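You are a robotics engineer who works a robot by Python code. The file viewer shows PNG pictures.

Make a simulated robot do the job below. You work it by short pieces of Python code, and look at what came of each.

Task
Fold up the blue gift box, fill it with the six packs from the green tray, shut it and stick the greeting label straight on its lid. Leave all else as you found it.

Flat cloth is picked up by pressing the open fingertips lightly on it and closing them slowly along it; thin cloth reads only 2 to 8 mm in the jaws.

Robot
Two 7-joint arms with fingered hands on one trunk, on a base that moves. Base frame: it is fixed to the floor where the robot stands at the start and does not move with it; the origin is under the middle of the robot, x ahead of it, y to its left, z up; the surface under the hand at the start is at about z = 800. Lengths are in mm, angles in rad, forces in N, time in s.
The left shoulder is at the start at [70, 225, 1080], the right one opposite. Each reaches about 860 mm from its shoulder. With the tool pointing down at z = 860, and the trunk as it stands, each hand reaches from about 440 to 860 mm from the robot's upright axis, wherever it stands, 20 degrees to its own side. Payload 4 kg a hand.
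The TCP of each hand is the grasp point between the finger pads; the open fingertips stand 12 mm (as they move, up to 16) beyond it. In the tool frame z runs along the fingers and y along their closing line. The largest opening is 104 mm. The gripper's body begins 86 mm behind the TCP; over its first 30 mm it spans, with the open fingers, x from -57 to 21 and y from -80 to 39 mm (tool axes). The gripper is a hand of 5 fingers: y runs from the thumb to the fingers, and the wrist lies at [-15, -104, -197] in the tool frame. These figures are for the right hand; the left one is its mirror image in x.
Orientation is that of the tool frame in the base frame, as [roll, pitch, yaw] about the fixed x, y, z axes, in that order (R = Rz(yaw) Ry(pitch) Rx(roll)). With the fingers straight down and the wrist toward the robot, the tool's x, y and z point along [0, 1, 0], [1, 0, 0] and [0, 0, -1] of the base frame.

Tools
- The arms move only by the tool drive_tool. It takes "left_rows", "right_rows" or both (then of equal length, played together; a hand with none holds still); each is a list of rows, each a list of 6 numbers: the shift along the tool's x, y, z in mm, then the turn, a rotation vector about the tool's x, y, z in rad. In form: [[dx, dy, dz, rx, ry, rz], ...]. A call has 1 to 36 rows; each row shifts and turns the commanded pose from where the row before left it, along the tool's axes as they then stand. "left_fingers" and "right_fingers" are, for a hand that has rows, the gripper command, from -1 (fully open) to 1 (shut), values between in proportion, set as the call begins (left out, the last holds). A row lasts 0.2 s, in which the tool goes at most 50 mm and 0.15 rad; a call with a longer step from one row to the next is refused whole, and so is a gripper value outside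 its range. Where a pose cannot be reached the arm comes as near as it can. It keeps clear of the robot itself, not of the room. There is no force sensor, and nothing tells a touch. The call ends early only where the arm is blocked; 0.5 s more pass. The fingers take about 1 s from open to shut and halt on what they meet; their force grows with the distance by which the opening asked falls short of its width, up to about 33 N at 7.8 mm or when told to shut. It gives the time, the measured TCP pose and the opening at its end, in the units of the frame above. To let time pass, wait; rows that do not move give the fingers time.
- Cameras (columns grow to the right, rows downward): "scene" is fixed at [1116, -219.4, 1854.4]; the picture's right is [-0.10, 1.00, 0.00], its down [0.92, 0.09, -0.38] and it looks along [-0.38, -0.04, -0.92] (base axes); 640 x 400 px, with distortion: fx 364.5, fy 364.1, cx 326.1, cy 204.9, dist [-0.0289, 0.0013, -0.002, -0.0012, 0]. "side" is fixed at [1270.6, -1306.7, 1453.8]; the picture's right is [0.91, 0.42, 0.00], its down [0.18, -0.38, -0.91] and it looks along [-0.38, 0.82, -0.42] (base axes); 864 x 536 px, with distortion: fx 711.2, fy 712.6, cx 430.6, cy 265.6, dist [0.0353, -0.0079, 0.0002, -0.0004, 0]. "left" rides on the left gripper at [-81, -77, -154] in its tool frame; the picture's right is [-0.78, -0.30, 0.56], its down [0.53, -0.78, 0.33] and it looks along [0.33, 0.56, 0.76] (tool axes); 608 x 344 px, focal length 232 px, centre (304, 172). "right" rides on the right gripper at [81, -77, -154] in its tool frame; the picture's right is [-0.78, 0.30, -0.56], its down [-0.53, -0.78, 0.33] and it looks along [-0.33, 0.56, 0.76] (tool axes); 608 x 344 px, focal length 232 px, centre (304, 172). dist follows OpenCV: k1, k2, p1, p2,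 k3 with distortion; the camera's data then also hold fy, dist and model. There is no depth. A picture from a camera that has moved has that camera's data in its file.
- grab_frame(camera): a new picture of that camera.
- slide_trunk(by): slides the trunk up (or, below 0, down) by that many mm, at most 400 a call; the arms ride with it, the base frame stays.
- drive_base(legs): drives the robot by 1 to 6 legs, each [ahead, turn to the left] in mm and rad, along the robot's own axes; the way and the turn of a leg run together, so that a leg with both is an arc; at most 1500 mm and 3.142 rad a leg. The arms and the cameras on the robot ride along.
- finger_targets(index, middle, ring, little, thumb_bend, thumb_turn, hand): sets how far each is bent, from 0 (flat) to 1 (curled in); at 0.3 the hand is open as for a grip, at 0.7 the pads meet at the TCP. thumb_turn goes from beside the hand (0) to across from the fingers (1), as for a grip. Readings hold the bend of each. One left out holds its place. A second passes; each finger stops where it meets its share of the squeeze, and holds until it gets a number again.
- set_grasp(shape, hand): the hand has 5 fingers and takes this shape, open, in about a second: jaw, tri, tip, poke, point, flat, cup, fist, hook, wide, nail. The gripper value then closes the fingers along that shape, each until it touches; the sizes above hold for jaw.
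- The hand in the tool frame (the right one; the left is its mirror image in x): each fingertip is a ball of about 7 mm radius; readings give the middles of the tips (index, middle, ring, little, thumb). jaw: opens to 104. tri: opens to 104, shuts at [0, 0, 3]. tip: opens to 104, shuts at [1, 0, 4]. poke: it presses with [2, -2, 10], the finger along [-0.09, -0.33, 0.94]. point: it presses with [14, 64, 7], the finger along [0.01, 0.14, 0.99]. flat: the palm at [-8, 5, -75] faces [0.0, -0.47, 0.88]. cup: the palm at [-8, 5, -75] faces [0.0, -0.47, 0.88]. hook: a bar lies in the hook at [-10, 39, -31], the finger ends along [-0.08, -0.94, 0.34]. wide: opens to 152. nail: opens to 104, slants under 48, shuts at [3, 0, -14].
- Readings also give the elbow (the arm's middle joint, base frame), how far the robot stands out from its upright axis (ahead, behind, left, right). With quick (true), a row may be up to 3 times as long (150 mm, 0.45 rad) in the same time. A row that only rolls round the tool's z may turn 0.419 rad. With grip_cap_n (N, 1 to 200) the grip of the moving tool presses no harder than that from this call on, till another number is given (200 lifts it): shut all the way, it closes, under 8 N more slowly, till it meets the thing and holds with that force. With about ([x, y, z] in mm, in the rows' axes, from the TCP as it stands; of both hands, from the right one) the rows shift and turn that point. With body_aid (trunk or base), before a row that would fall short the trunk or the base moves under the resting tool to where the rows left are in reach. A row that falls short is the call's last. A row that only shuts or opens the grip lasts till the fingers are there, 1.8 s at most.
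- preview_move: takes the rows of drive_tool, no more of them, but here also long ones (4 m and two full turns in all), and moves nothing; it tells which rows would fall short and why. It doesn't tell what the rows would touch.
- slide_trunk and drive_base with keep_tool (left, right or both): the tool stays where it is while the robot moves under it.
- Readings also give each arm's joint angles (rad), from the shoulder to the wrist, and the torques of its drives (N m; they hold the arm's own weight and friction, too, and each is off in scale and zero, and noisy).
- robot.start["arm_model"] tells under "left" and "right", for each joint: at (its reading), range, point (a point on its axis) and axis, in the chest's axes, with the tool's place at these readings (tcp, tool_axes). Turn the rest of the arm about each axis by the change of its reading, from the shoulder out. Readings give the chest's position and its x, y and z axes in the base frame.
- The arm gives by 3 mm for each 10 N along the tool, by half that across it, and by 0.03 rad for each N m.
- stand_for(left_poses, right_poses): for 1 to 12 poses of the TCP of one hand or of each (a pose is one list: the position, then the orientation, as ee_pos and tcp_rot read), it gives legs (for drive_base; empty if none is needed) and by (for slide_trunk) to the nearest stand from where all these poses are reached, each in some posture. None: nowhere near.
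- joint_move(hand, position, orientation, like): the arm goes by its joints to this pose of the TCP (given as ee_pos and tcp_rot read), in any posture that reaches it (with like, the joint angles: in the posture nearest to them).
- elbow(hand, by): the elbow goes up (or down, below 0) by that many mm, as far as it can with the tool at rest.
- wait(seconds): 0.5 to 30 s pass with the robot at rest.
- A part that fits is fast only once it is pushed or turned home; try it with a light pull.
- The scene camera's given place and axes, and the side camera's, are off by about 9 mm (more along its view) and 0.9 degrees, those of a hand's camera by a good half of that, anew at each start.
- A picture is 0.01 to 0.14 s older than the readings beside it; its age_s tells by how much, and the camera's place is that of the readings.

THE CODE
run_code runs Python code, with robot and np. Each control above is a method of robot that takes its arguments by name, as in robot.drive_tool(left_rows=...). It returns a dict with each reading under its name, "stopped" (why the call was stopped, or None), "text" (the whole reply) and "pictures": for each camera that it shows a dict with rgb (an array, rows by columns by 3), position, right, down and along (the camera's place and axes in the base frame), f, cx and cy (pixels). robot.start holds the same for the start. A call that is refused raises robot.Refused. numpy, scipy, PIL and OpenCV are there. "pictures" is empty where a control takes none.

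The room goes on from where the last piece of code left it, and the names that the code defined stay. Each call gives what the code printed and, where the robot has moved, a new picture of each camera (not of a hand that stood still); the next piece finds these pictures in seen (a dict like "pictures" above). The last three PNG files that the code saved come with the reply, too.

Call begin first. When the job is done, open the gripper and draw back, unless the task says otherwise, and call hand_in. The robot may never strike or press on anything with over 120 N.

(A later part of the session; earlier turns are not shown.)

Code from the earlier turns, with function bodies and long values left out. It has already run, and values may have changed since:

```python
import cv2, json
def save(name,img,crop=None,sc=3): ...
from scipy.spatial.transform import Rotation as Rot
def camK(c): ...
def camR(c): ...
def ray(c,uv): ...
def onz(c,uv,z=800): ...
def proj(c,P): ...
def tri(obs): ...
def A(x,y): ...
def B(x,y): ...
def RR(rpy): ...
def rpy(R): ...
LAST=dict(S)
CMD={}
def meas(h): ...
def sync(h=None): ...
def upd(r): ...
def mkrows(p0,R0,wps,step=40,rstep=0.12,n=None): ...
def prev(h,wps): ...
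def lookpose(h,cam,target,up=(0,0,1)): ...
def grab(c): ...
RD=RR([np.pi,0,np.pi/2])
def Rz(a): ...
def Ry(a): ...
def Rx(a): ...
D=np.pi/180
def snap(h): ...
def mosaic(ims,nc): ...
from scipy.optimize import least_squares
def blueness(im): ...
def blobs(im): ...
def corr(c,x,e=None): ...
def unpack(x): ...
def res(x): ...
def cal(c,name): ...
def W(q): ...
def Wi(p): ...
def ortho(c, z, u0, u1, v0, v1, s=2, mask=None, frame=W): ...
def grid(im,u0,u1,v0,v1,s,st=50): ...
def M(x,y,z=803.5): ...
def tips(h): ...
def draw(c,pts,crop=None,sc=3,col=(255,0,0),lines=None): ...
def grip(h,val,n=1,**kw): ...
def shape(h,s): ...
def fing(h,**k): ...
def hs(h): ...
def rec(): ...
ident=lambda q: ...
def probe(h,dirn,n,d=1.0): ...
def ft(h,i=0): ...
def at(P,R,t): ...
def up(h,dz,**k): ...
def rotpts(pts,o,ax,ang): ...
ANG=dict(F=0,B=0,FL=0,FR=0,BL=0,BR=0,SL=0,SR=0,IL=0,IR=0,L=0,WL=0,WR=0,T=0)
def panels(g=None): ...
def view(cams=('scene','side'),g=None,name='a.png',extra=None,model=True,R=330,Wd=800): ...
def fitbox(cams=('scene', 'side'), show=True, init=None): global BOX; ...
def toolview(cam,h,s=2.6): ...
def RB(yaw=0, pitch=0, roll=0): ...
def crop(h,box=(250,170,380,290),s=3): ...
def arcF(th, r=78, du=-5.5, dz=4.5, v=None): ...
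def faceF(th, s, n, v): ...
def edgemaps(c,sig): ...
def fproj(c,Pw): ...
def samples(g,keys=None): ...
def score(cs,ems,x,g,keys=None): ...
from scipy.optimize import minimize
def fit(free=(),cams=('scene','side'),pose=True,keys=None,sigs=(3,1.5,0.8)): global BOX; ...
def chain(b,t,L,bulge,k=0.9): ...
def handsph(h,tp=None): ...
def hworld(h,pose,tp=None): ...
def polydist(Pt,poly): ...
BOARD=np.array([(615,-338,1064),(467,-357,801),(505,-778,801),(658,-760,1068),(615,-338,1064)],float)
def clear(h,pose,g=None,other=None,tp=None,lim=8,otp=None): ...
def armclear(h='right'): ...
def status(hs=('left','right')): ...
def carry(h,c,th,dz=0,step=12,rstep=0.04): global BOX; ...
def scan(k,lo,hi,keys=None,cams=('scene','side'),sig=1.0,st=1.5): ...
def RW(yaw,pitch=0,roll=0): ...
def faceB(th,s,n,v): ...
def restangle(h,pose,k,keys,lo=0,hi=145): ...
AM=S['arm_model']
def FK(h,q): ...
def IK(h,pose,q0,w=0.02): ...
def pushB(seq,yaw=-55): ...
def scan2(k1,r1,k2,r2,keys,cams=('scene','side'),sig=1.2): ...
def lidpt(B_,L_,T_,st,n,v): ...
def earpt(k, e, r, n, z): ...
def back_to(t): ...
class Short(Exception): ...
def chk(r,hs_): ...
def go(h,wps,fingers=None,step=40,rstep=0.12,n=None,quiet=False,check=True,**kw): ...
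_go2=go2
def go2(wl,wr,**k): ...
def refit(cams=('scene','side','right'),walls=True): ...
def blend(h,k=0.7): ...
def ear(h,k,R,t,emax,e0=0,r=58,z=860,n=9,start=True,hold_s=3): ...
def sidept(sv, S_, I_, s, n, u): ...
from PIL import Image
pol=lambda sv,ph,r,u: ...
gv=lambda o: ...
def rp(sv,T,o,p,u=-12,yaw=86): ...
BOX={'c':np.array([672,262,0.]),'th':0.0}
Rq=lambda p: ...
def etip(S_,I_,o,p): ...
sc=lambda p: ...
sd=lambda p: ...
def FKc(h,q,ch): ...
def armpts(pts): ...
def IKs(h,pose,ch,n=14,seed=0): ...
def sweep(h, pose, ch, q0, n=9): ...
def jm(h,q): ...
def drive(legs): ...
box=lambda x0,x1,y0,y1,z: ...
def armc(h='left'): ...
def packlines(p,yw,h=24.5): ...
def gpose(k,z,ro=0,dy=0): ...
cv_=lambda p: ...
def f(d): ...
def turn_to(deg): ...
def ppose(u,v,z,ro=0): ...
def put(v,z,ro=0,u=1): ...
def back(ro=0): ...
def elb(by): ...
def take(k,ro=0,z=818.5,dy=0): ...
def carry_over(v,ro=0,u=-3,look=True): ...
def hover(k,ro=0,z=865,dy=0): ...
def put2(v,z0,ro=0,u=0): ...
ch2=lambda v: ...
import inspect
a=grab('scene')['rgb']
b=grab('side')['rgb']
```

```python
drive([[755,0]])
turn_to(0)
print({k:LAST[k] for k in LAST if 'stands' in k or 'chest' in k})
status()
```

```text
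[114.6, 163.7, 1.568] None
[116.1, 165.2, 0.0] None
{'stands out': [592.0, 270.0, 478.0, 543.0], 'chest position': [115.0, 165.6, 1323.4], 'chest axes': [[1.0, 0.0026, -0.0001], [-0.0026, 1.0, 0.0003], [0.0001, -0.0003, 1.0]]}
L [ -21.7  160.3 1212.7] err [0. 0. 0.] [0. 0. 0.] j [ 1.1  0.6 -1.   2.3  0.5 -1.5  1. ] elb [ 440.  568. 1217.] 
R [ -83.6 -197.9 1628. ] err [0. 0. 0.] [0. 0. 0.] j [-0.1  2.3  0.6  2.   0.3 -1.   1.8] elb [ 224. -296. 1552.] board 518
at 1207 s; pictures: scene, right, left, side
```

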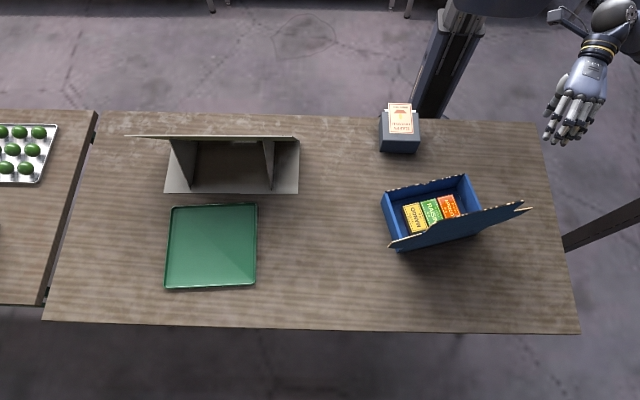

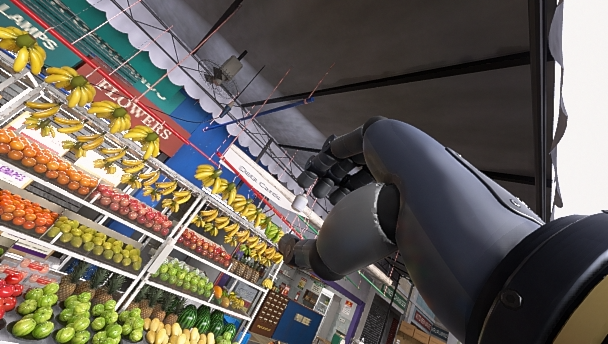

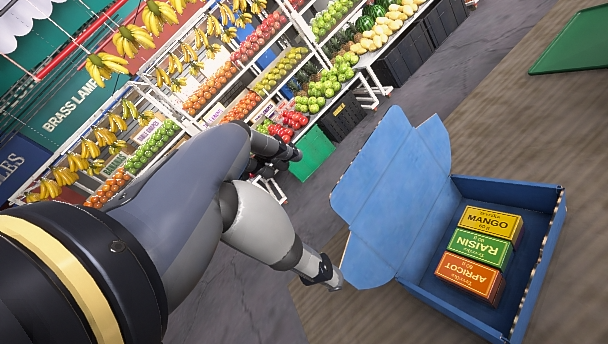

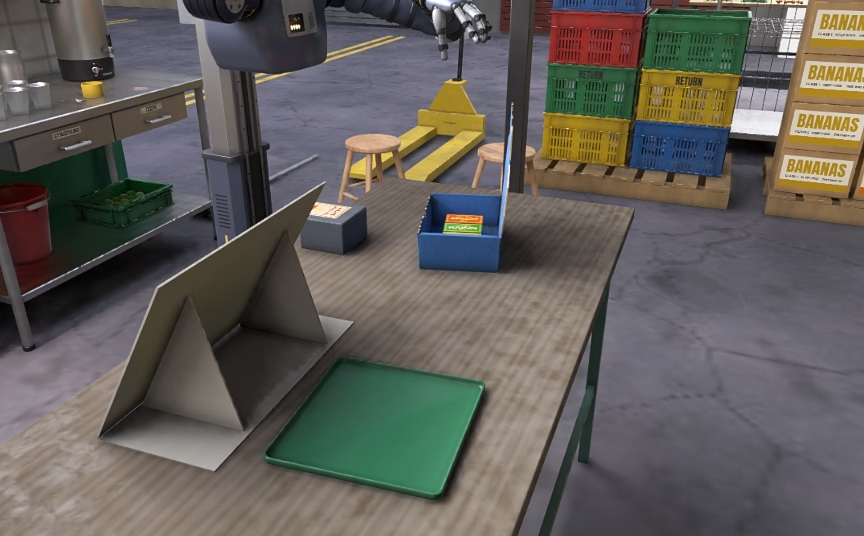

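```python
for q in ([1.2,0.6,-0.9,2.0,0.6,-1.6,0.8],[1.2,0.75,-0.9,1.9,0.7,-1.6,0.7],[1.3,0.8,-0.8,1.9,0.8,-1.7,0.7]):
    p,R,pts,_=FK('right',np.array(q));print(q,p.round(),R[:,2].round(2),R[:,1].round(2),'elb',pts[3].round())
print(meas('left'))
```

```text
[1.2, 0.6, -0.9, 2.0, 0.6, -1.6, 0.8] [ 708.   42. 1230.] [ 0.3 -0.1 -0.9] [0.9 0.2 0.3] elb [ 452. -232. 1233.]
[1.2, 0.75, -0.9, 1.9, 0.7, -1.6, 0.7] [ 722.  -53. 1204.] [ 0.2 -0.2 -1. ] [1.  0.1 0.2] elb [ 425. -272. 1244.]
[1.3, 0.8, -0.8, 1.9, 0.8, -1.7, 0.7] [ 711.  -87. 1274.] [ 0.2 -0.1 -1. ] [1.  0.  0.2] elb [ 421. -285. 1273.]
(array([ 628.1,  213.6, 1212.7]), array([[ 0.3,  0.8,  0.4],
       [ 0.9, -0.3, -0.1],
       [ 0. ,  0.4, -0.9]]))
at 1207 s; pictures: none, as the robot has not moved
```

```python
jm('right',np.array([1.3,0.8,-0.8,1.9,0.8,-1.7,0.7]))
grip('right',-1,grip_cap_n=200)
status()
print(LAST['chest position'])
```

```text
R [ -40.9 -150.6 1274.4] err [0. 0. 0.] [0. 0. 0.] j [ 1.3  0.8 -0.9  1.9  0.8 -1.7  0.7] elb [ 418. -290. 1282.] board 248
L [ -22.5  159.9 1211.7] err [-0.8 -0.4 -1. ] [0. 0. 0.] j [ 1.1  0.6 -1.   2.3  0.5 -1.5  1. ] elb [ 440.  570. 1220.] 
R [ -41.2 -150.7 1274.2] err [-0.3 -0.1 -0.2] [ 0.1 -0.  -0. ] j [ 1.3  0.8 -0.9  1.9  0.8 -1.7  0.7] elb [ 414. -292. 1283.] board 251
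[115.0, 164.9, 1325.7]
at 1216 s; pictures: scene, right, side
```

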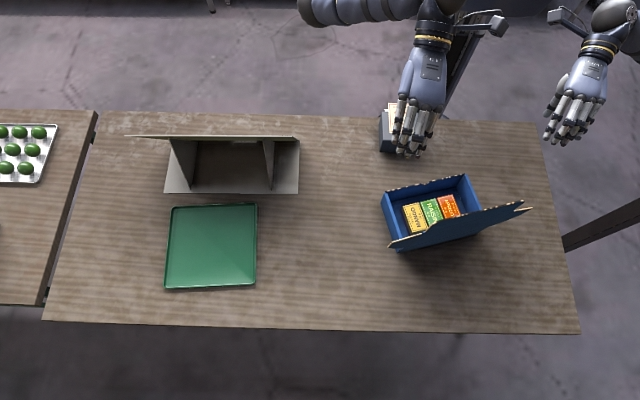

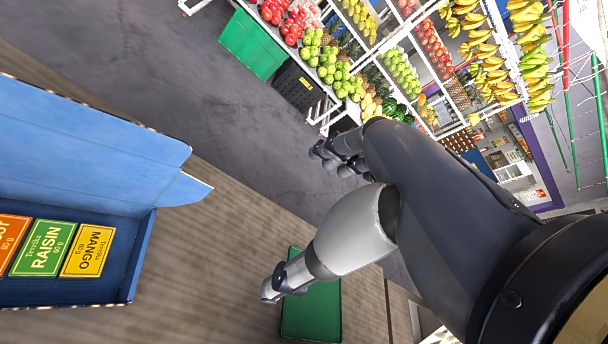

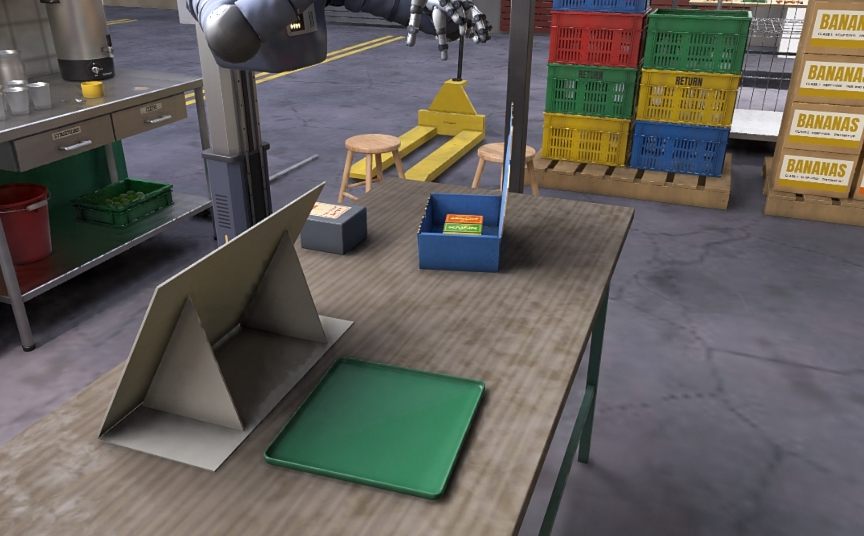

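```python
HG=np.array([85.6,882.]);LL=159.
def lf(al):  # lid frame in box coords: s, n
    a=al*D;return np.array([-np.cos(a),0,np.sin(a)]),np.array([-np.sin(a),0,-np.cos(a)])
def lp(al,st,n,v):
    s,nn=lf(al);return np.array([HG[0],v,HG[1]])+st*s+n*nn
def wingp(al,sv,Wd,st,w,off=8.3):
    a=Wd*D;return lp(al,st,w*np.sin(a)-off*np.cos(a),sv*(117+w*np.cos(a)+off*np.sin(a)))
def tuckp(al,T,r,off,v):
    s,n=lf(al-T);return lp(al,LL,0,v)+r*s+off*n
def Rside(sv,al,phi,th): return Rz(BOX['th'])@Ry(-(90-al)*D)@Rz(-sv*phi*D)@Rx(-sv*th*D)@RD
def tipj(h,i,o):
    m=np.array([1 if h=='right' else -1,1,1.]);d=(o+14)/2
    return np.array([(6,d,4),(-11,d,4),(-28,d,0),(-43,d,-15),(0,-d,3)][i],float)*m
POST=np.array([541,851.])
def evalpose(h,pose,ch,q0):
    rg=np.array(AM[h]['range'])
    def f(q):
        p,R,_=FKc(h,q,ch);return np.r_[(p-pose[0])/100,Rot.from_matrix(R@pose[1].T).as_rotvec()*2,0.02*(q-q0)]
    s=least_squares(f,np.clip(q0,rg[:,0]+.06,rg[:,1]-.06),bounds=(rg[:,0]+.05,rg[:,1]-.05),max_nfev=80)
    _,_,pts=FKc(h,s.x,ch);P,r=armpts(pts)
    blk=(np.linalg.norm(np.maximum(np.abs(P-(410,-35,838))-(78,66,40),0),axis=1)-r).min()
    return s.x,'e%.0f brd %.0f post %.0f blk %.0f tab %.0f'%(np.linalg.norm(s.fun[:6])*100,(polydist(P,BOARD)-r).min(),(np.linalg.norm(P[:,:2]-POST,axis=1)-r-35).min(),blk,(P[:,2]-r-800).min()),pts[3].round()
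BOX0=dict(BOX)
for c,ch in (((620,220),(116,165,1180,0)),((610,235),(110,235,1180,0))):
    BOX={'c':np.array([*c,0.]),'th':0.}
    print('box',c,'chest',ch)
    for h,sv in (('right',-1),('left',1)):
        q=np.array([1.0,0.7,-0.9,1.7,0.8,-1.4,0.7])
        L=[('pinch',(W(tuckp(94,0,12,0,-sv*70)),RB(0,-4)))]
        for Wd in (0,95): L.append(('wing%d'%Wd,at(W(wingp(94,sv,Wd,105,50)),Rside(sv,94,28,55),tipj(h,0,104))))
        for al in (94,60,35): L.append(('corner%d'%al,at(W(wingp(al,sv,90,110,45)),Rside(sv,al,28,65),tipj(h,4,50))))
        L.append(('tuck100',(W(tuckp(102,100,55,0,0)),RB(0,88))))
        for nm,ps in L:
            q,t,e=evalpose(h,ps,ch,q);print(' ',h,nm,t,q.round(1),e)
BOX=BOX0
```

```text
box (620, 220) chest (116, 165, 1180, 0)
  right pinch e0 brd 318 post 497 blk 205 tab 282 [ 1.4 -0.2 -1.1  1.1  0.6 -1.7  1. ] [ 506.   14. 1140.]
  right wing0 e0 brd 111 post 885 blk 38 tab 87 [ 0.7  0.3 -0.   1.5  1.4 -1.7  0.2] [ 392. -169.  945.]
  right wing95 e0 brd 155 post 885 blk 7 tab 55 [ 0.5  0.3 -0.   1.8  1.3 -1.6  0.4] [ 356. -156.  913.]
  right corner94 e0 brd 183 post 874 blk 9 tab 86 [ 0.7  0.2 -0.1  1.3  1.3 -1.5  0.3] [ 411. -112.  944.]
  right corner60 e0 brd 185 post 872 blk -45 tab 25 [ 0.4  0.1  0.   1.8  1.4 -1.4 -0.2] [ 323. -108.  883.]
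  right corner35 e0 brd 190 post 869 blk -37 tab 0 [ 0.2  0.1  0.1  1.8  1.5 -1.3 -0.7] [256. -88. 858.]
  right tuck100 e0 brd 420 post 564 blk 25 tab 13 [ 0.1 -0.3 -0.6  1.7  0.6  0.6 -1.1] [223.  50. 871.]
  left pinch e0 brd 489 post 343 blk 359 tab 259 [ 1.3  0.1 -1.   1.5  0.7 -1.8  1. ] [ 509.  416. 1117.]
  left wing0 e0 brd 793 post 169 blk 423 tab 116 [ 0.7  0.5  0.   1.3  1.5 -1.8  0.1] [386. 552. 974.]
  left wing95 e0 brd 793 post 198 blk 417 tab 76 [ 0.5  0.5  0.1  1.6  1.5 -1.7  0.3] [343. 544. 934.]
  left corner94 e0 brd 781 post 241 blk 400 tab 103 [ 0.7  0.3  0.   1.2  1.5 -1.7  0.2] [408. 501. 961.]
  left corner60 e0 brd 785 post 226 blk 383 tab 37 [ 0.4  0.3  0.2  1.6  1.5 -1.5 -0.3] [323. 487. 895.]
  left corner35 e0 brd 778 post 221 blk 364 tab 8 [ 0.2  0.2  0.3  1.7  1.6 -1.5 -0.8] [266. 455. 866.]
  left tuck100 e0 brd 535 post 489 blk 164 tab -5 [ 0.  -0.1 -0.4  1.9  0.8  0.4 -1. ] [208. 350. 853.]
box (610, 235) chest (110, 235, 1180, 0)
  right pinch e0 brd 333 post 481 blk 190 tab 267 [ 1.4 -0.  -1.   1.3  0.7 -1.8  1. ] [ 505.   32. 1125.]
  right wing0 e0 brd 128 post 822 blk 22 tab 96 [ 0.7  0.4  0.   1.4  1.4 -1.7  0.2] [ 380. -125.  954.]
  right wing95 e0 brd 172 post 822 blk -15 tab 61 [ 0.5  0.4  0.1  1.7  1.4 -1.7  0.4] [ 341. -113.  919.]
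  right corner94 e0 brd 204 post 821 blk 11 tab 89 [ 0.7  0.2 -0.   1.3  1.4 -1.6  0.3] [400. -70. 947.]
  right corner60 e0 brd 200 post 822 blk -38 tab 28 [ 0.4  0.2  0.1  1.7  1.4 -1.5 -0.2] [313. -59. 886.]
  right corner35 e0 brd 206 post 822 blk -32 tab 2 [ 0.2  0.1  0.2  1.8  1.5 -1.4 -0.8] [250. -32. 860.]
  right tuck100 e0 brd 461 post 550 blk 58 tab 2 [ 0.  -0.2 -0.5  1.8  0.7  0.5 -1.1] [204.  87. 860.]
  left pinch e0 brd 503 post 321 blk 369 tab 267 [ 1.4 -0.  -1.   1.3  0.7 -1.8  1. ] [ 505.  438. 1125.]
  left wing0 e0 brd 856 post 146 blk 474 tab 96 [ 0.7  0.4  0.   1.4  1.4 -1.7  0.2] [380. 595. 954.]
  left wing95 e0 brd 856 post 178 blk 467 tab 61 [ 0.5  0.4  0.1  1.7  1.4 -1.7  0.4] [341. 583. 919.]
  left corner94 e0 brd 833 post 215 blk 446 tab 89 [ 0.7  0.2 -0.   1.3  1.4 -1.6  0.3] [400. 540. 947.]
  left corner60 e0 brd 839 post 209 blk 433 tab 28 [ 0.4  0.2  0.1  1.7  1.4 -1.5 -0.2] [313. 529. 886.]
  left corner35 e0 brd 830 post 206 blk 417 tab 2 [ 0.2  0.1  0.2  1.8  1.5 -1.4 -0.8] [251. 502. 860.]
  left tuck100 e0 brd 551 post 439 blk 178 tab 2 [ 0.  -0.2 -0.5  1.8  0.7  0.5 -1.1] [204. 383. 860.]
at 1216 s; pictures: none, as the robot has not moved
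```

```python
upd(robot.slide_trunk(by=-100,keep_tool='both'));sync()
print(LAST['chest position'])
ANG.update(F=87,B=87,L=-1)
fit(())
h='left'
grip(h,gv(44),grip_cap_n=22)
P1=(W((-8,125,1000)),RB(-86,0))
mid=(W((-60,170,1180)),RB(-50,10))
for ps in (mid,P1,(W((-8,125,864)),RB(-86,0))): print(clear(h,ps,lim=15))
prev(h,[mid,P1,(W((-8,125,864)),RB(-86,0)),(np.array([612,345,864.]),RW(-86,0))])
```

```text
[115.4, 166.2, 1224.2]
BOX [701.4  68.8] 18.94 {} 527
{}
{}
{}
every row is in reach
left fingertips at the last pose, as now bent (base frame): [[608.0, 317.0, 860.0], [625.0, 318.0, 860.0], [641.0, 318.0, 864.0], [656.0, 318.0, 876.0], [610.0, 375.0, 861.0]]
at 1219 s; pictures: scene, left, side
```

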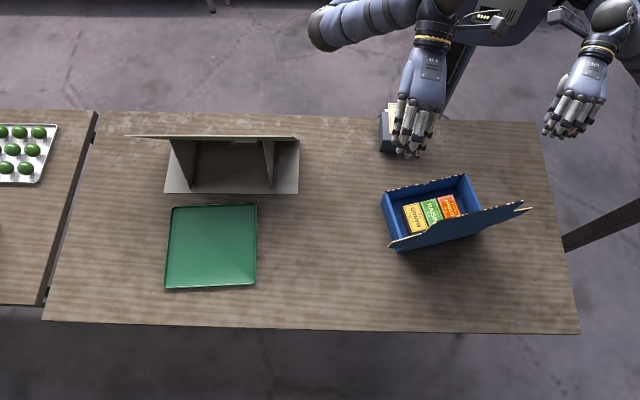

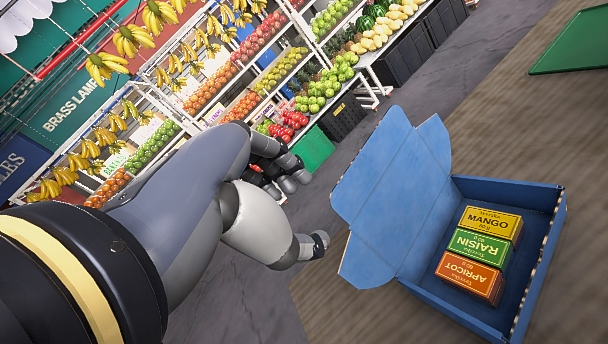

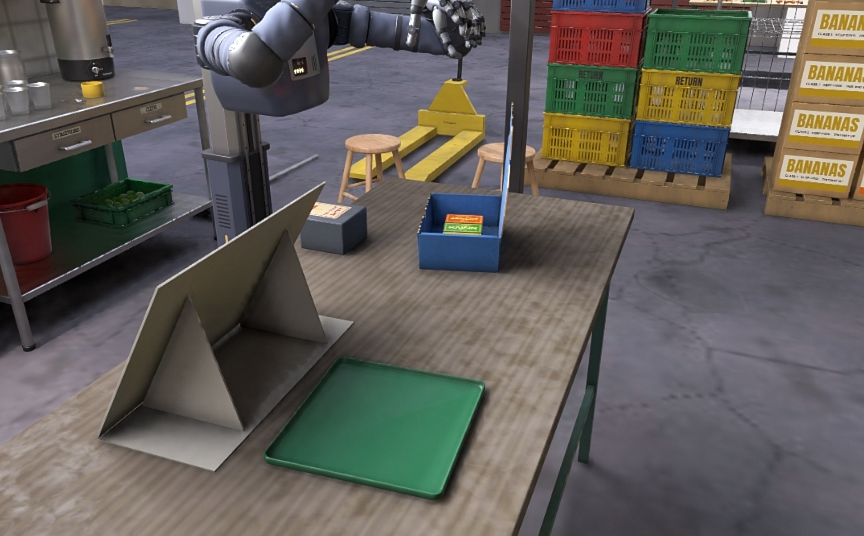

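```python
go(h,[mid,P1,(W((-8,125,915)),RB(-86,0))])
hs(h)
view(('scene','side','left'),name='a.png',extra=tips(h))
```

```text
L [ -6.6 126.1 914.7] err [ 1.4  1.1 -0.3] [0.1 0.2 0.1] j [ 1.   0.5 -1.1  1.6  1.2 -1.1 -0.2] elb [ 435.  525. 1061.] 
left jaw 43.9 [0.53, 0.53, 0.53, 0.53, 0.53, 1.0] [[-5.8, 29.1, 4.0], [11.3, 29.0, 4.3], [27.1, 29.8, 0.1], [42.0, 32.1, -12.5], [0.0, -30.0, 2.4]]
at 1222 s; pictures: scene, left, side, a.png
```

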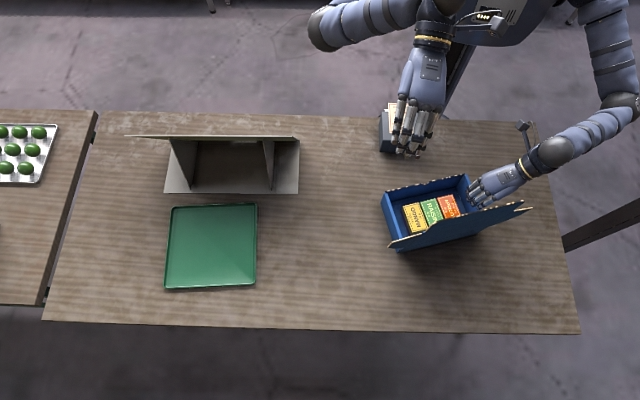

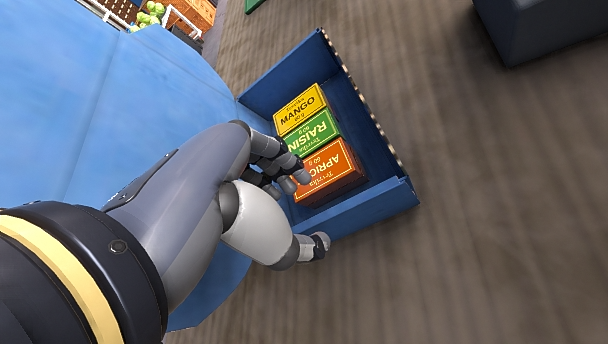

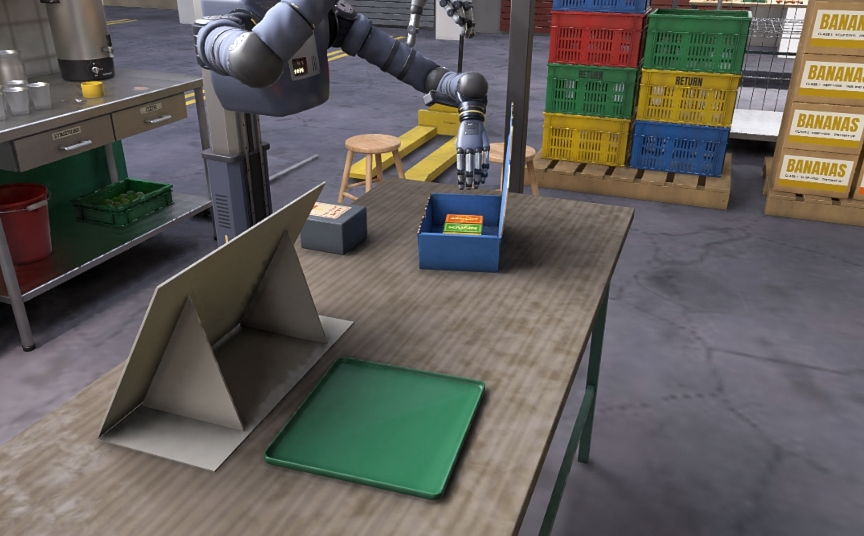

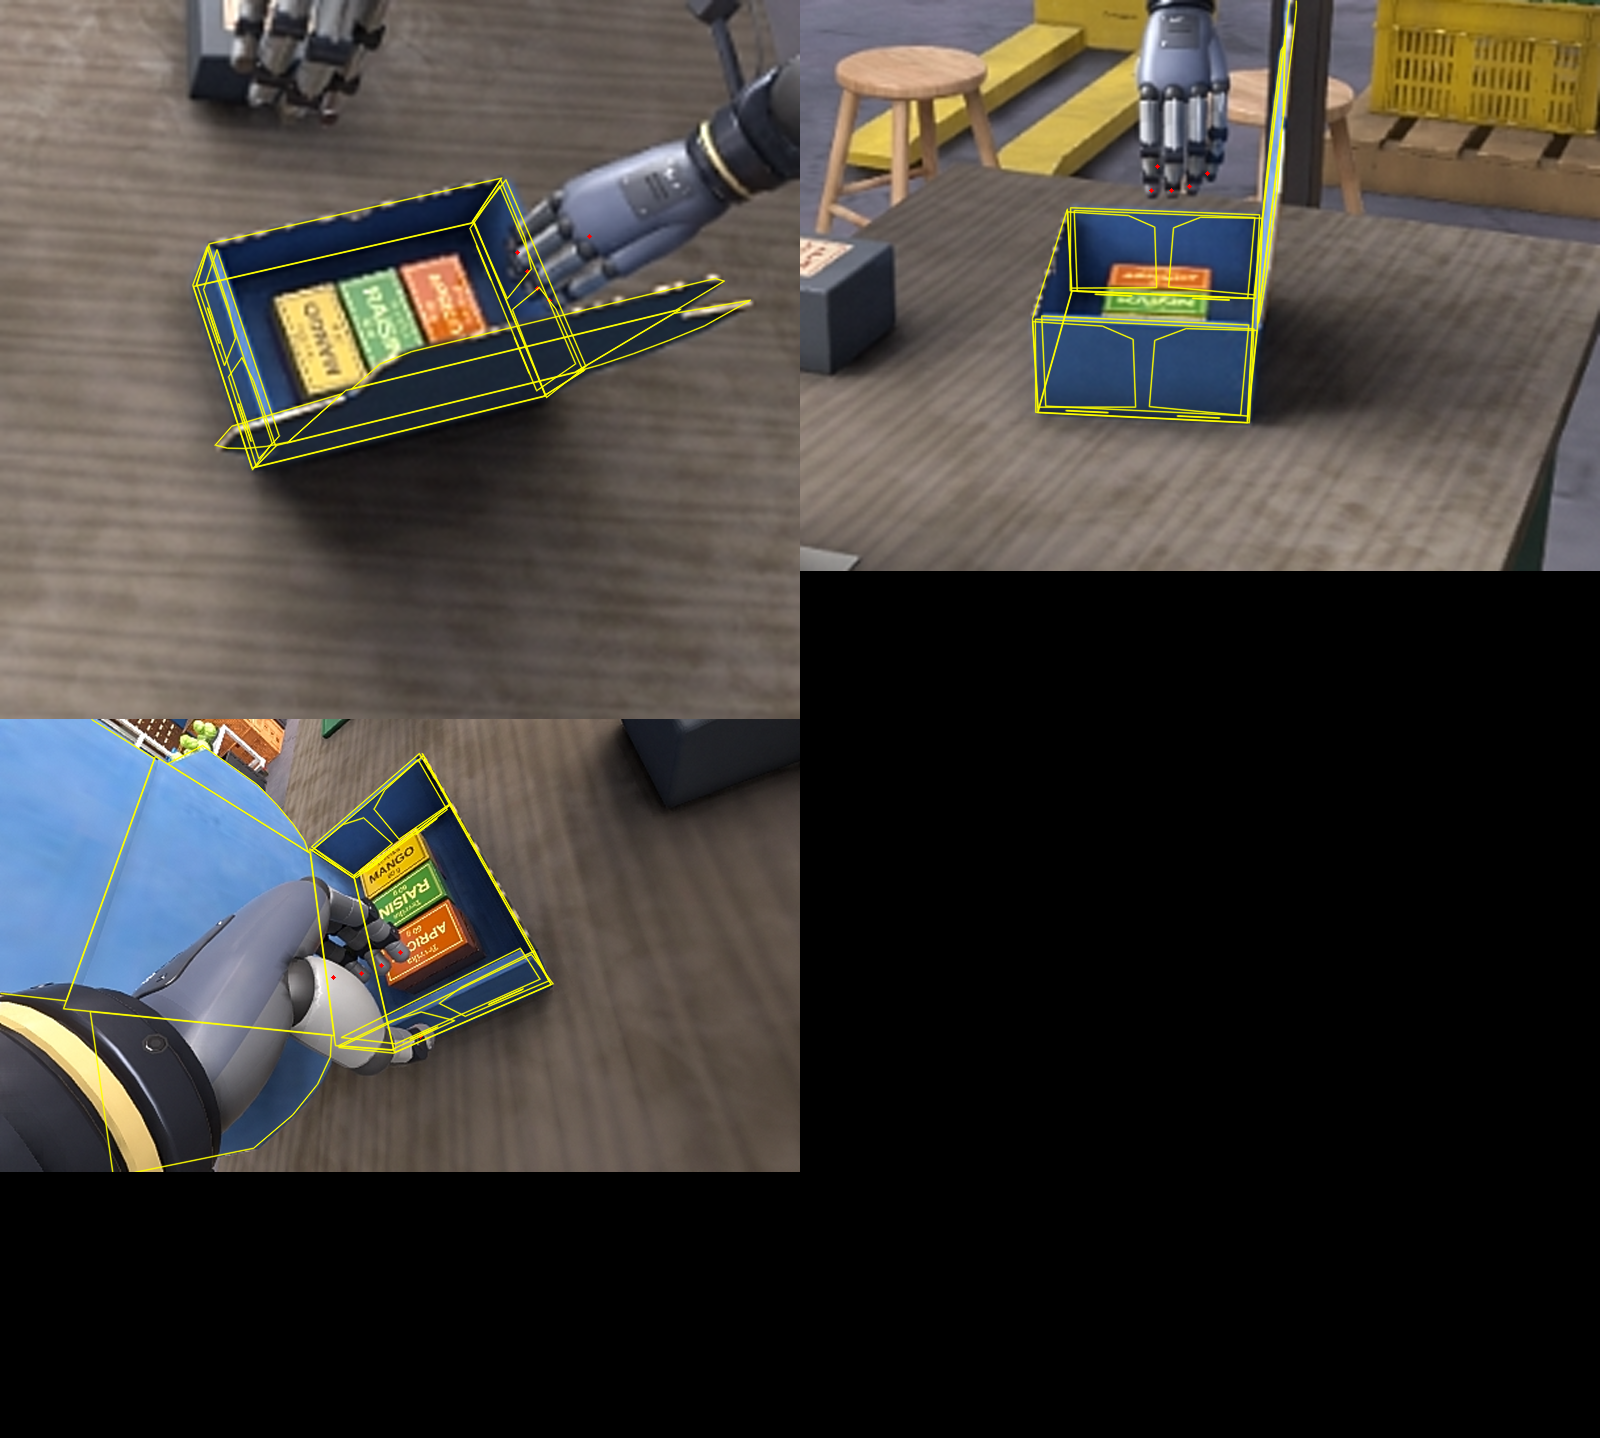

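```python
go(h,[(W((-8,125,864)),RB(-89,0))],step=20)
grip(h,1,grip_cap_n=18);hs(h);status([h])
carry(h,(620,220),0,step=10,rstep=0.03)
fit(())
view(('scene','side'),name='a.png',extra=tips(h))
```

```text
L [ -6.2 126.5 863.9] err [ 1.8  1.5 -0.1] [0.2 0.3 0.3] j [ 0.9  0.5 -1.1  1.5  1.2 -1.1 -0.4] elb [ 426.  518. 1041.] 
left jaw 4.6 [0.7, 0.68, 0.68, 0.7, 0.68, 1.0] [[-5.9, 8.8, 3.8], [10.7, 9.4, 4.1], [28.5, 9.8, 0.0], [43.3, 8.8, -12.4], [0.4, -9.6, 3.4]]
L [ -6.3 126.2 864.2] err [1.7 1.2 0.2] [ 0.3  0.2 -0. ] j [ 0.9  0.5 -1.1  1.5  1.2 -1.1 -0.4] elb [ 432.  520. 1040.] 
L [ -8.1 127.1 865. ] err [-0.1  2.1  1. ] [-0.1 -0.1  0.5] j [ 0.8  0.8 -1.   1.6  1.6 -1.2 -1. ] elb [ 362.  621. 1067.] 
BOX [634.1 221.5] 17.02 {} 364
at 1229 s; pictures: scene, left, side, a.png
```

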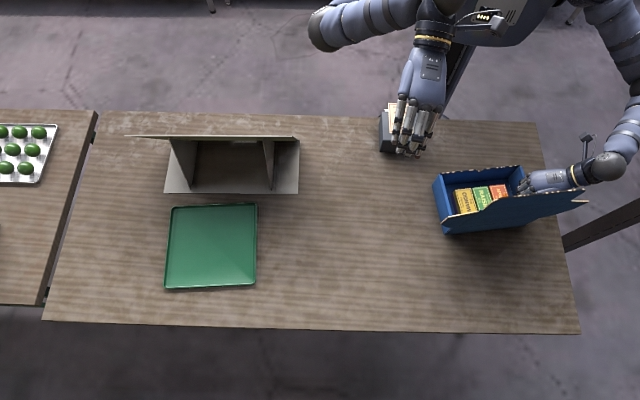

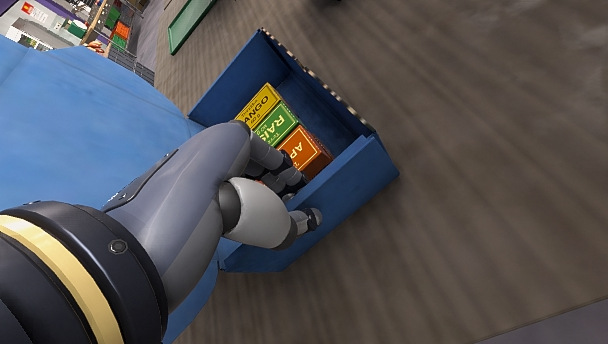

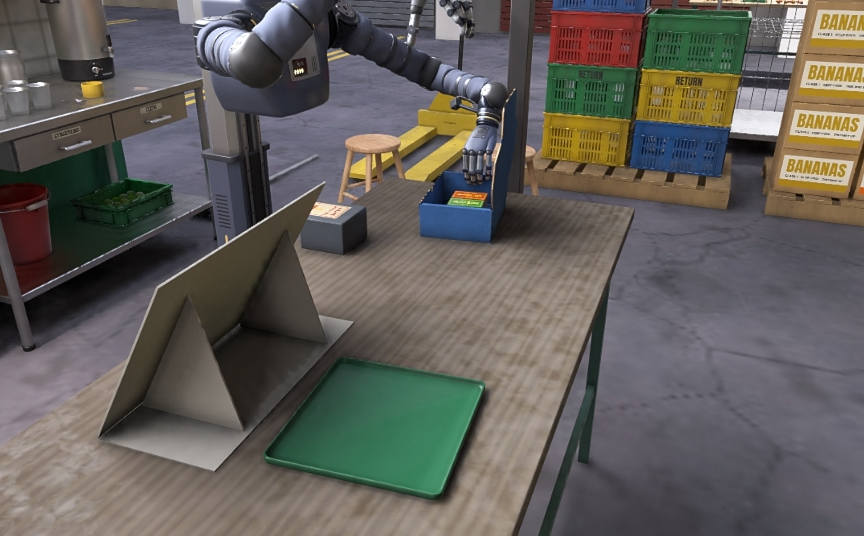

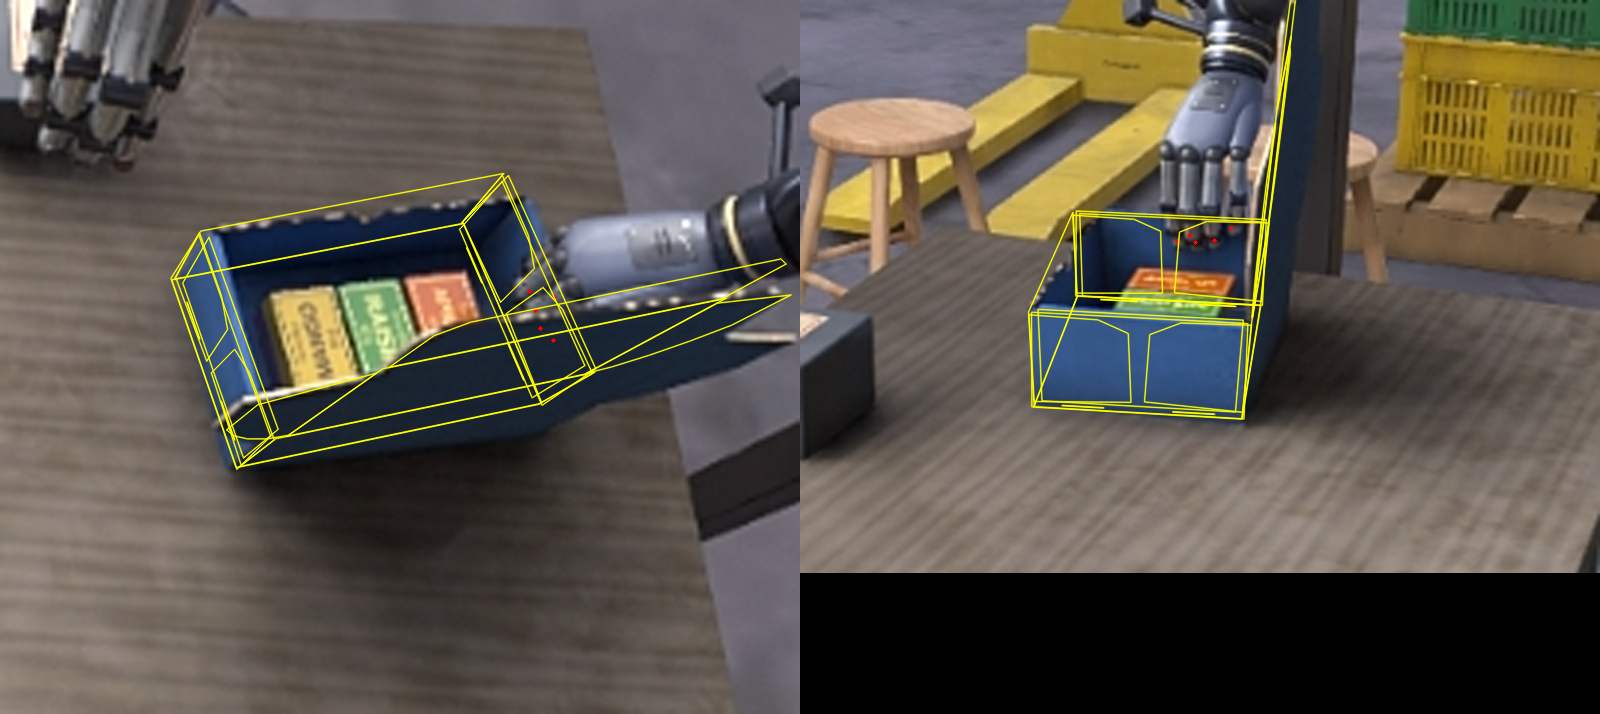

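```python
BOX={'c':np.array([642,222,0.]),'th':10*D}
fit(())
hs(h);status([h]);print(clear(h,meas(h),lim=15))
view(('scene','side'),name='a.png',extra=tips(h))
```

```text
BOX [635.2 222.3] 16.47 {} 364
left jaw 3.0 [0.67, 0.69, 0.7, 0.71, 0.69, 1.0] [[-5.3, 10.8, 4.1], [10.9, 8.6, 3.8], [27.7, 9.4, -1.2], [42.5, 7.3, -12.7], [-1.8, -8.6, 3.9]]
L [ 13.  126.3 865. ] err [0.5 2.  1. ] [-0.1 -0.1  0.5] j [ 0.8  0.8 -1.   1.6  1.6 -1.2 -1. ] elb [ 362.  621. 1067.] 
{'FL:i3': 7, 'FL:i2': 13, 'BL:i3': 0, 'BL:t3': 1, 'BL:m3': 2, 'BL:r3': 7, 'BL:t2': 9, 'BL:l3': 9, 'BL:i2': 12, 'BL:m2': 13, 'WL:wrist': 12, 'WL:palm': 12, 'SL:t3': -1, 'SL:t2': 1, 'SL:i3': 2, 'SL:m3': 5, 'SL:r3': 10, 'SL:l3': 11, 'SL:i2': 12, 'IL:i3': -5, 'IL:m3': -2, 'IL:r3': 3, 'IL:l3': 4, 'IL:i2': 5, 'IL:t3': 6, 'IL:t2': 8, 'IL:m2': 8}
at 1229 s; pictures: a.png
```

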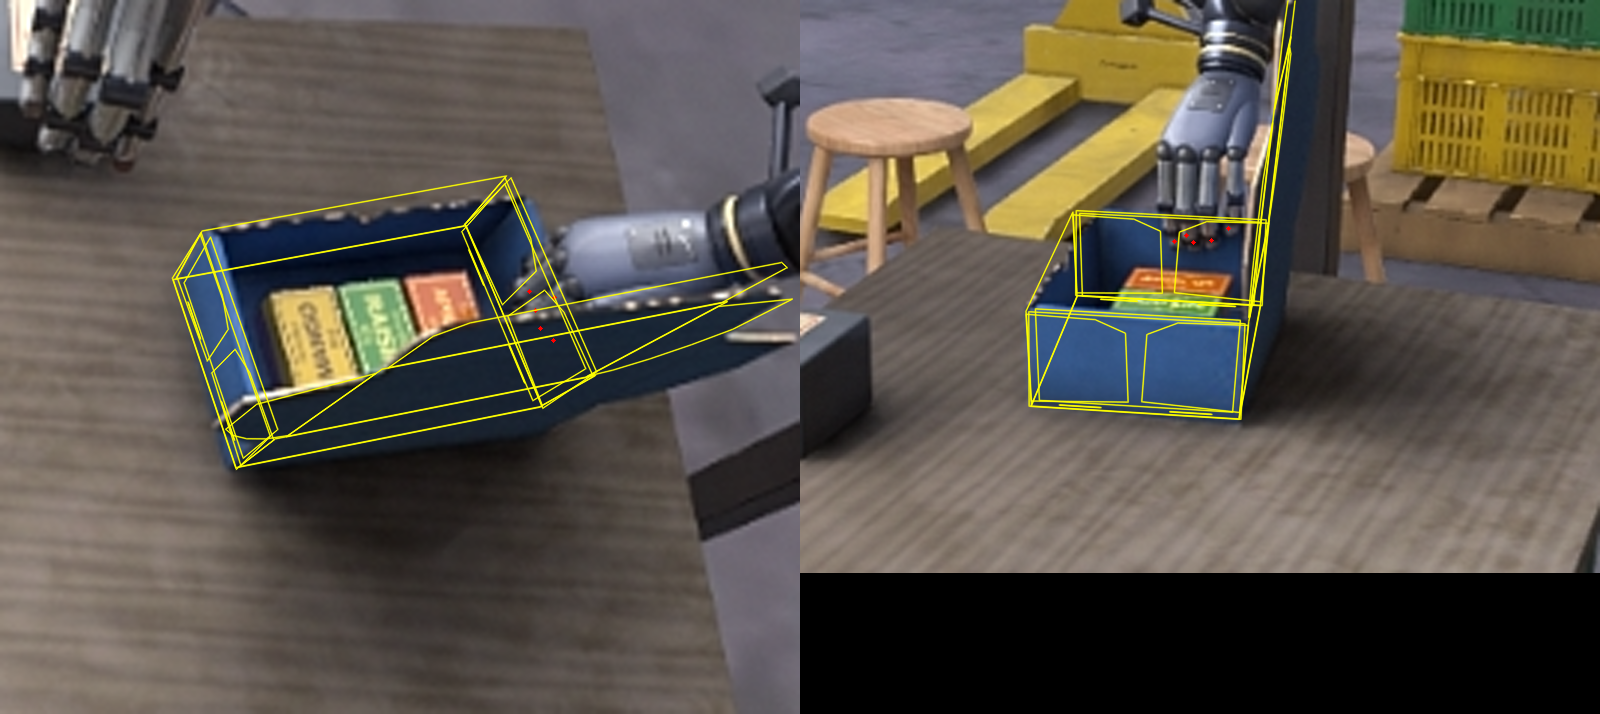

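```python
def mfit(free=(),cams=('scene','side'),dc=14,dth=8,n=14,keys=None,seed=0,sigs=(1.5,0.8)):
    global BOX
    cs=[cal(grab(k),k) for k in cams];rs=np.random.RandomState(seed)
    E={s:[edgemaps(c,s) for c in cs] for s in sigs}
    x0=np.array([*BOX['c'][:2],BOX['th']/D*3]+[ANG[k] for k in free],float);res=[]
    for i in range(n):
        x=x0+(i>0)*rs.uniform(-1,1,len(x0))*np.array([dc,dc,dth*3]+[6]*len(free))
        for s in sigs:
            f=lambda y:-score(cs,E[s],(y[0],y[1],y[2]/3*D),dict(zip(free,y[3:])),keys)
            r=minimize(f,x,method='Nelder-Mead',options=dict(initial_simplex=np.vstack([x]+[x+np.eye(len(x))[j]*s*2 for j in range(len(x))]),xatol=.4,fatol=.3,maxfev=200));x=r.x
        res.append((-r.fun,x))
    res.sort(key=lambda a:-a[0]);x=res[0][1]
    BOX={'c':np.array([x[0],x[1],0]),'th':x[2]/3*D};ANG.update(dict(zip(free,np.round(x[3:],1))))
    for s,x in res[:3]: print(round(s),x[:2].round(1),round(x[2]/3,1),x[3:].round(1))
BOX={'c':np.array([642,222,0.]),'th':9*D}
import time;t0=time.time();mfit(n=8);print(time.time()-t0)
view(('scene','side'),name='a.png',extra=tips(h))
```

```text
423 [646.3 222.6] 11.3 []
423 [646.1 222.6] 11.3 []
423 [646.2 222.4] 11.4 []
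3.5381624698638916
at 1229 s; pictures: a.png
```

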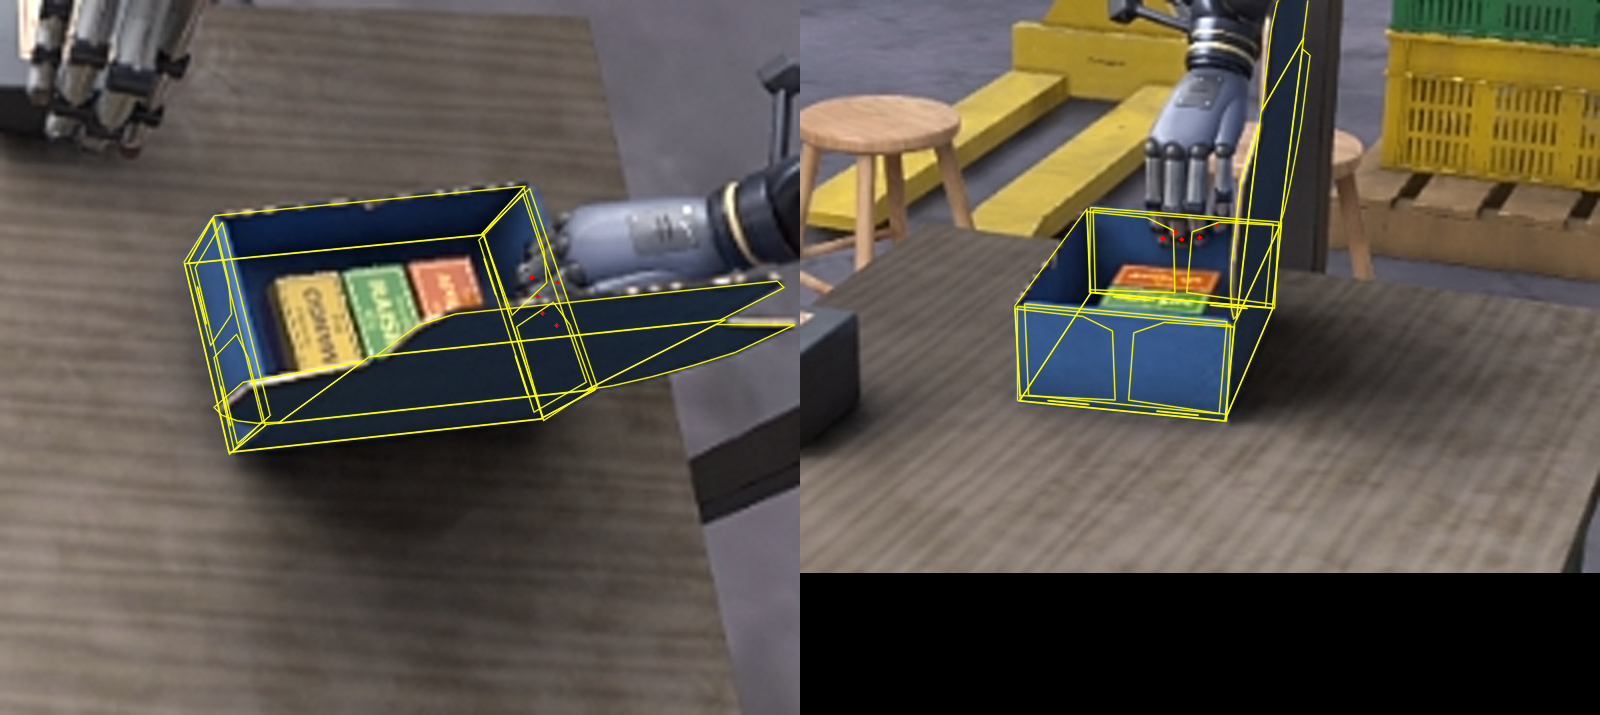

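```python
grip(h,gv(40),grip_cap_n=30)
p,R=CMD[h]
go(h,[(p+(0,0,25),R),(W((-15,127,930)),RB(-88,0)),(W((-50,140,1030)),RB(-70,5)),(W((-60,130,1190)),RB(-30,10))],step=30)
drive([[0,8*D],[20,0]])
mfit(n=3,dc=4,dth=2)
status()
```

```text
L [ -58.8  131.1 1190.5] err [1.2 1.1 0.5] [-0.   0.1  0.4] j [ 1.4  1.  -0.8  2.3  1.2 -1.6  0.9] elb [ 382.  651. 1200.] 
[137.2, 167.5, 0.14] None
426 [645.9 223.3] 11.4 []
426 [645.9 223.1] 11.4 []
426 [645.8 223.3] 11.5 []
L [ -54.5  194.3 1189.8] err [0. 0. 0.] [0. 0. 0.] j [ 1.4  1.  -0.8  2.3  1.3 -1.6  0.9] elb [ 333.  688. 1201.] 
R [  68.9 -239.  1274.9] err [0. 0. 0.] [0. 0. 0.] j [ 1.6  0.7 -0.8  1.7  0.9 -1.8  0.6] elb [ 517. -212. 1240.] board 187
at 1236 s; pictures: scene, right, left, side
```

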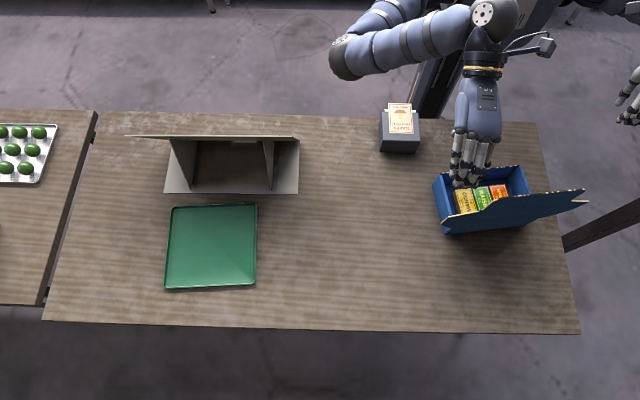

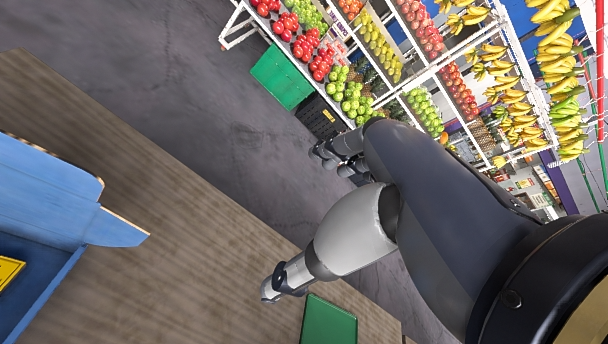

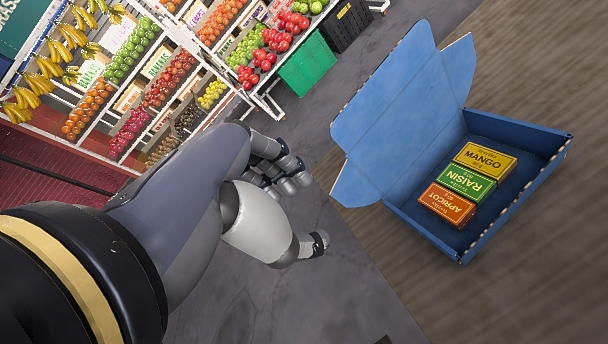

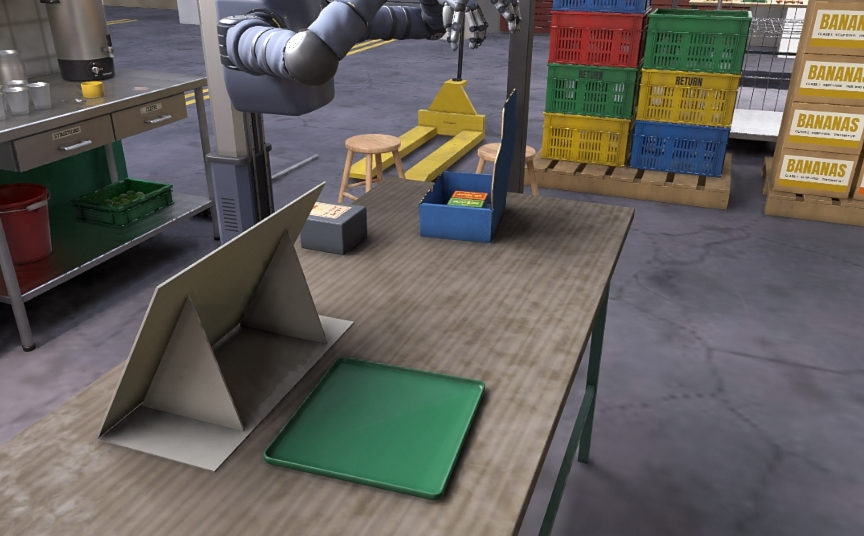

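```python
PR=(W((-40,-200,1170)),RB(25,12))
print(clear('right',PR,other=CMD['left'],lim=20))
go('right',[PR])
cl=cal(grab('left'),'left');cr=cal(grab('right'),'right')
def ovl(c,crop,sc,g=None,pts=None): return draw(c,pts,crop,sc,lines=[W(p) for k,p in panels(g).items() if k in('F','B','L','T','WL','WR','IL','IR','SL','SR')])
Image.fromarray(ovl(cl,(300,0,608,290),4)).save('a.png')
Image.fromarray(ovl(cr,(0,0,330,344),3.5)).save('b.png')
```

```text
{'hands cam-cam': 287}
R [ -38.9 -200.8 1168.9] err [ 1.1 -0.8 -1.1] [-0.3  0.1  0.2] j [ 1.1  1.1 -0.6  2.2  1.3 -1.4  0.5] elb [ 426. -308. 1166.] board 167
at 1238 s; pictures: scene, right, side, a.png, b.png
```

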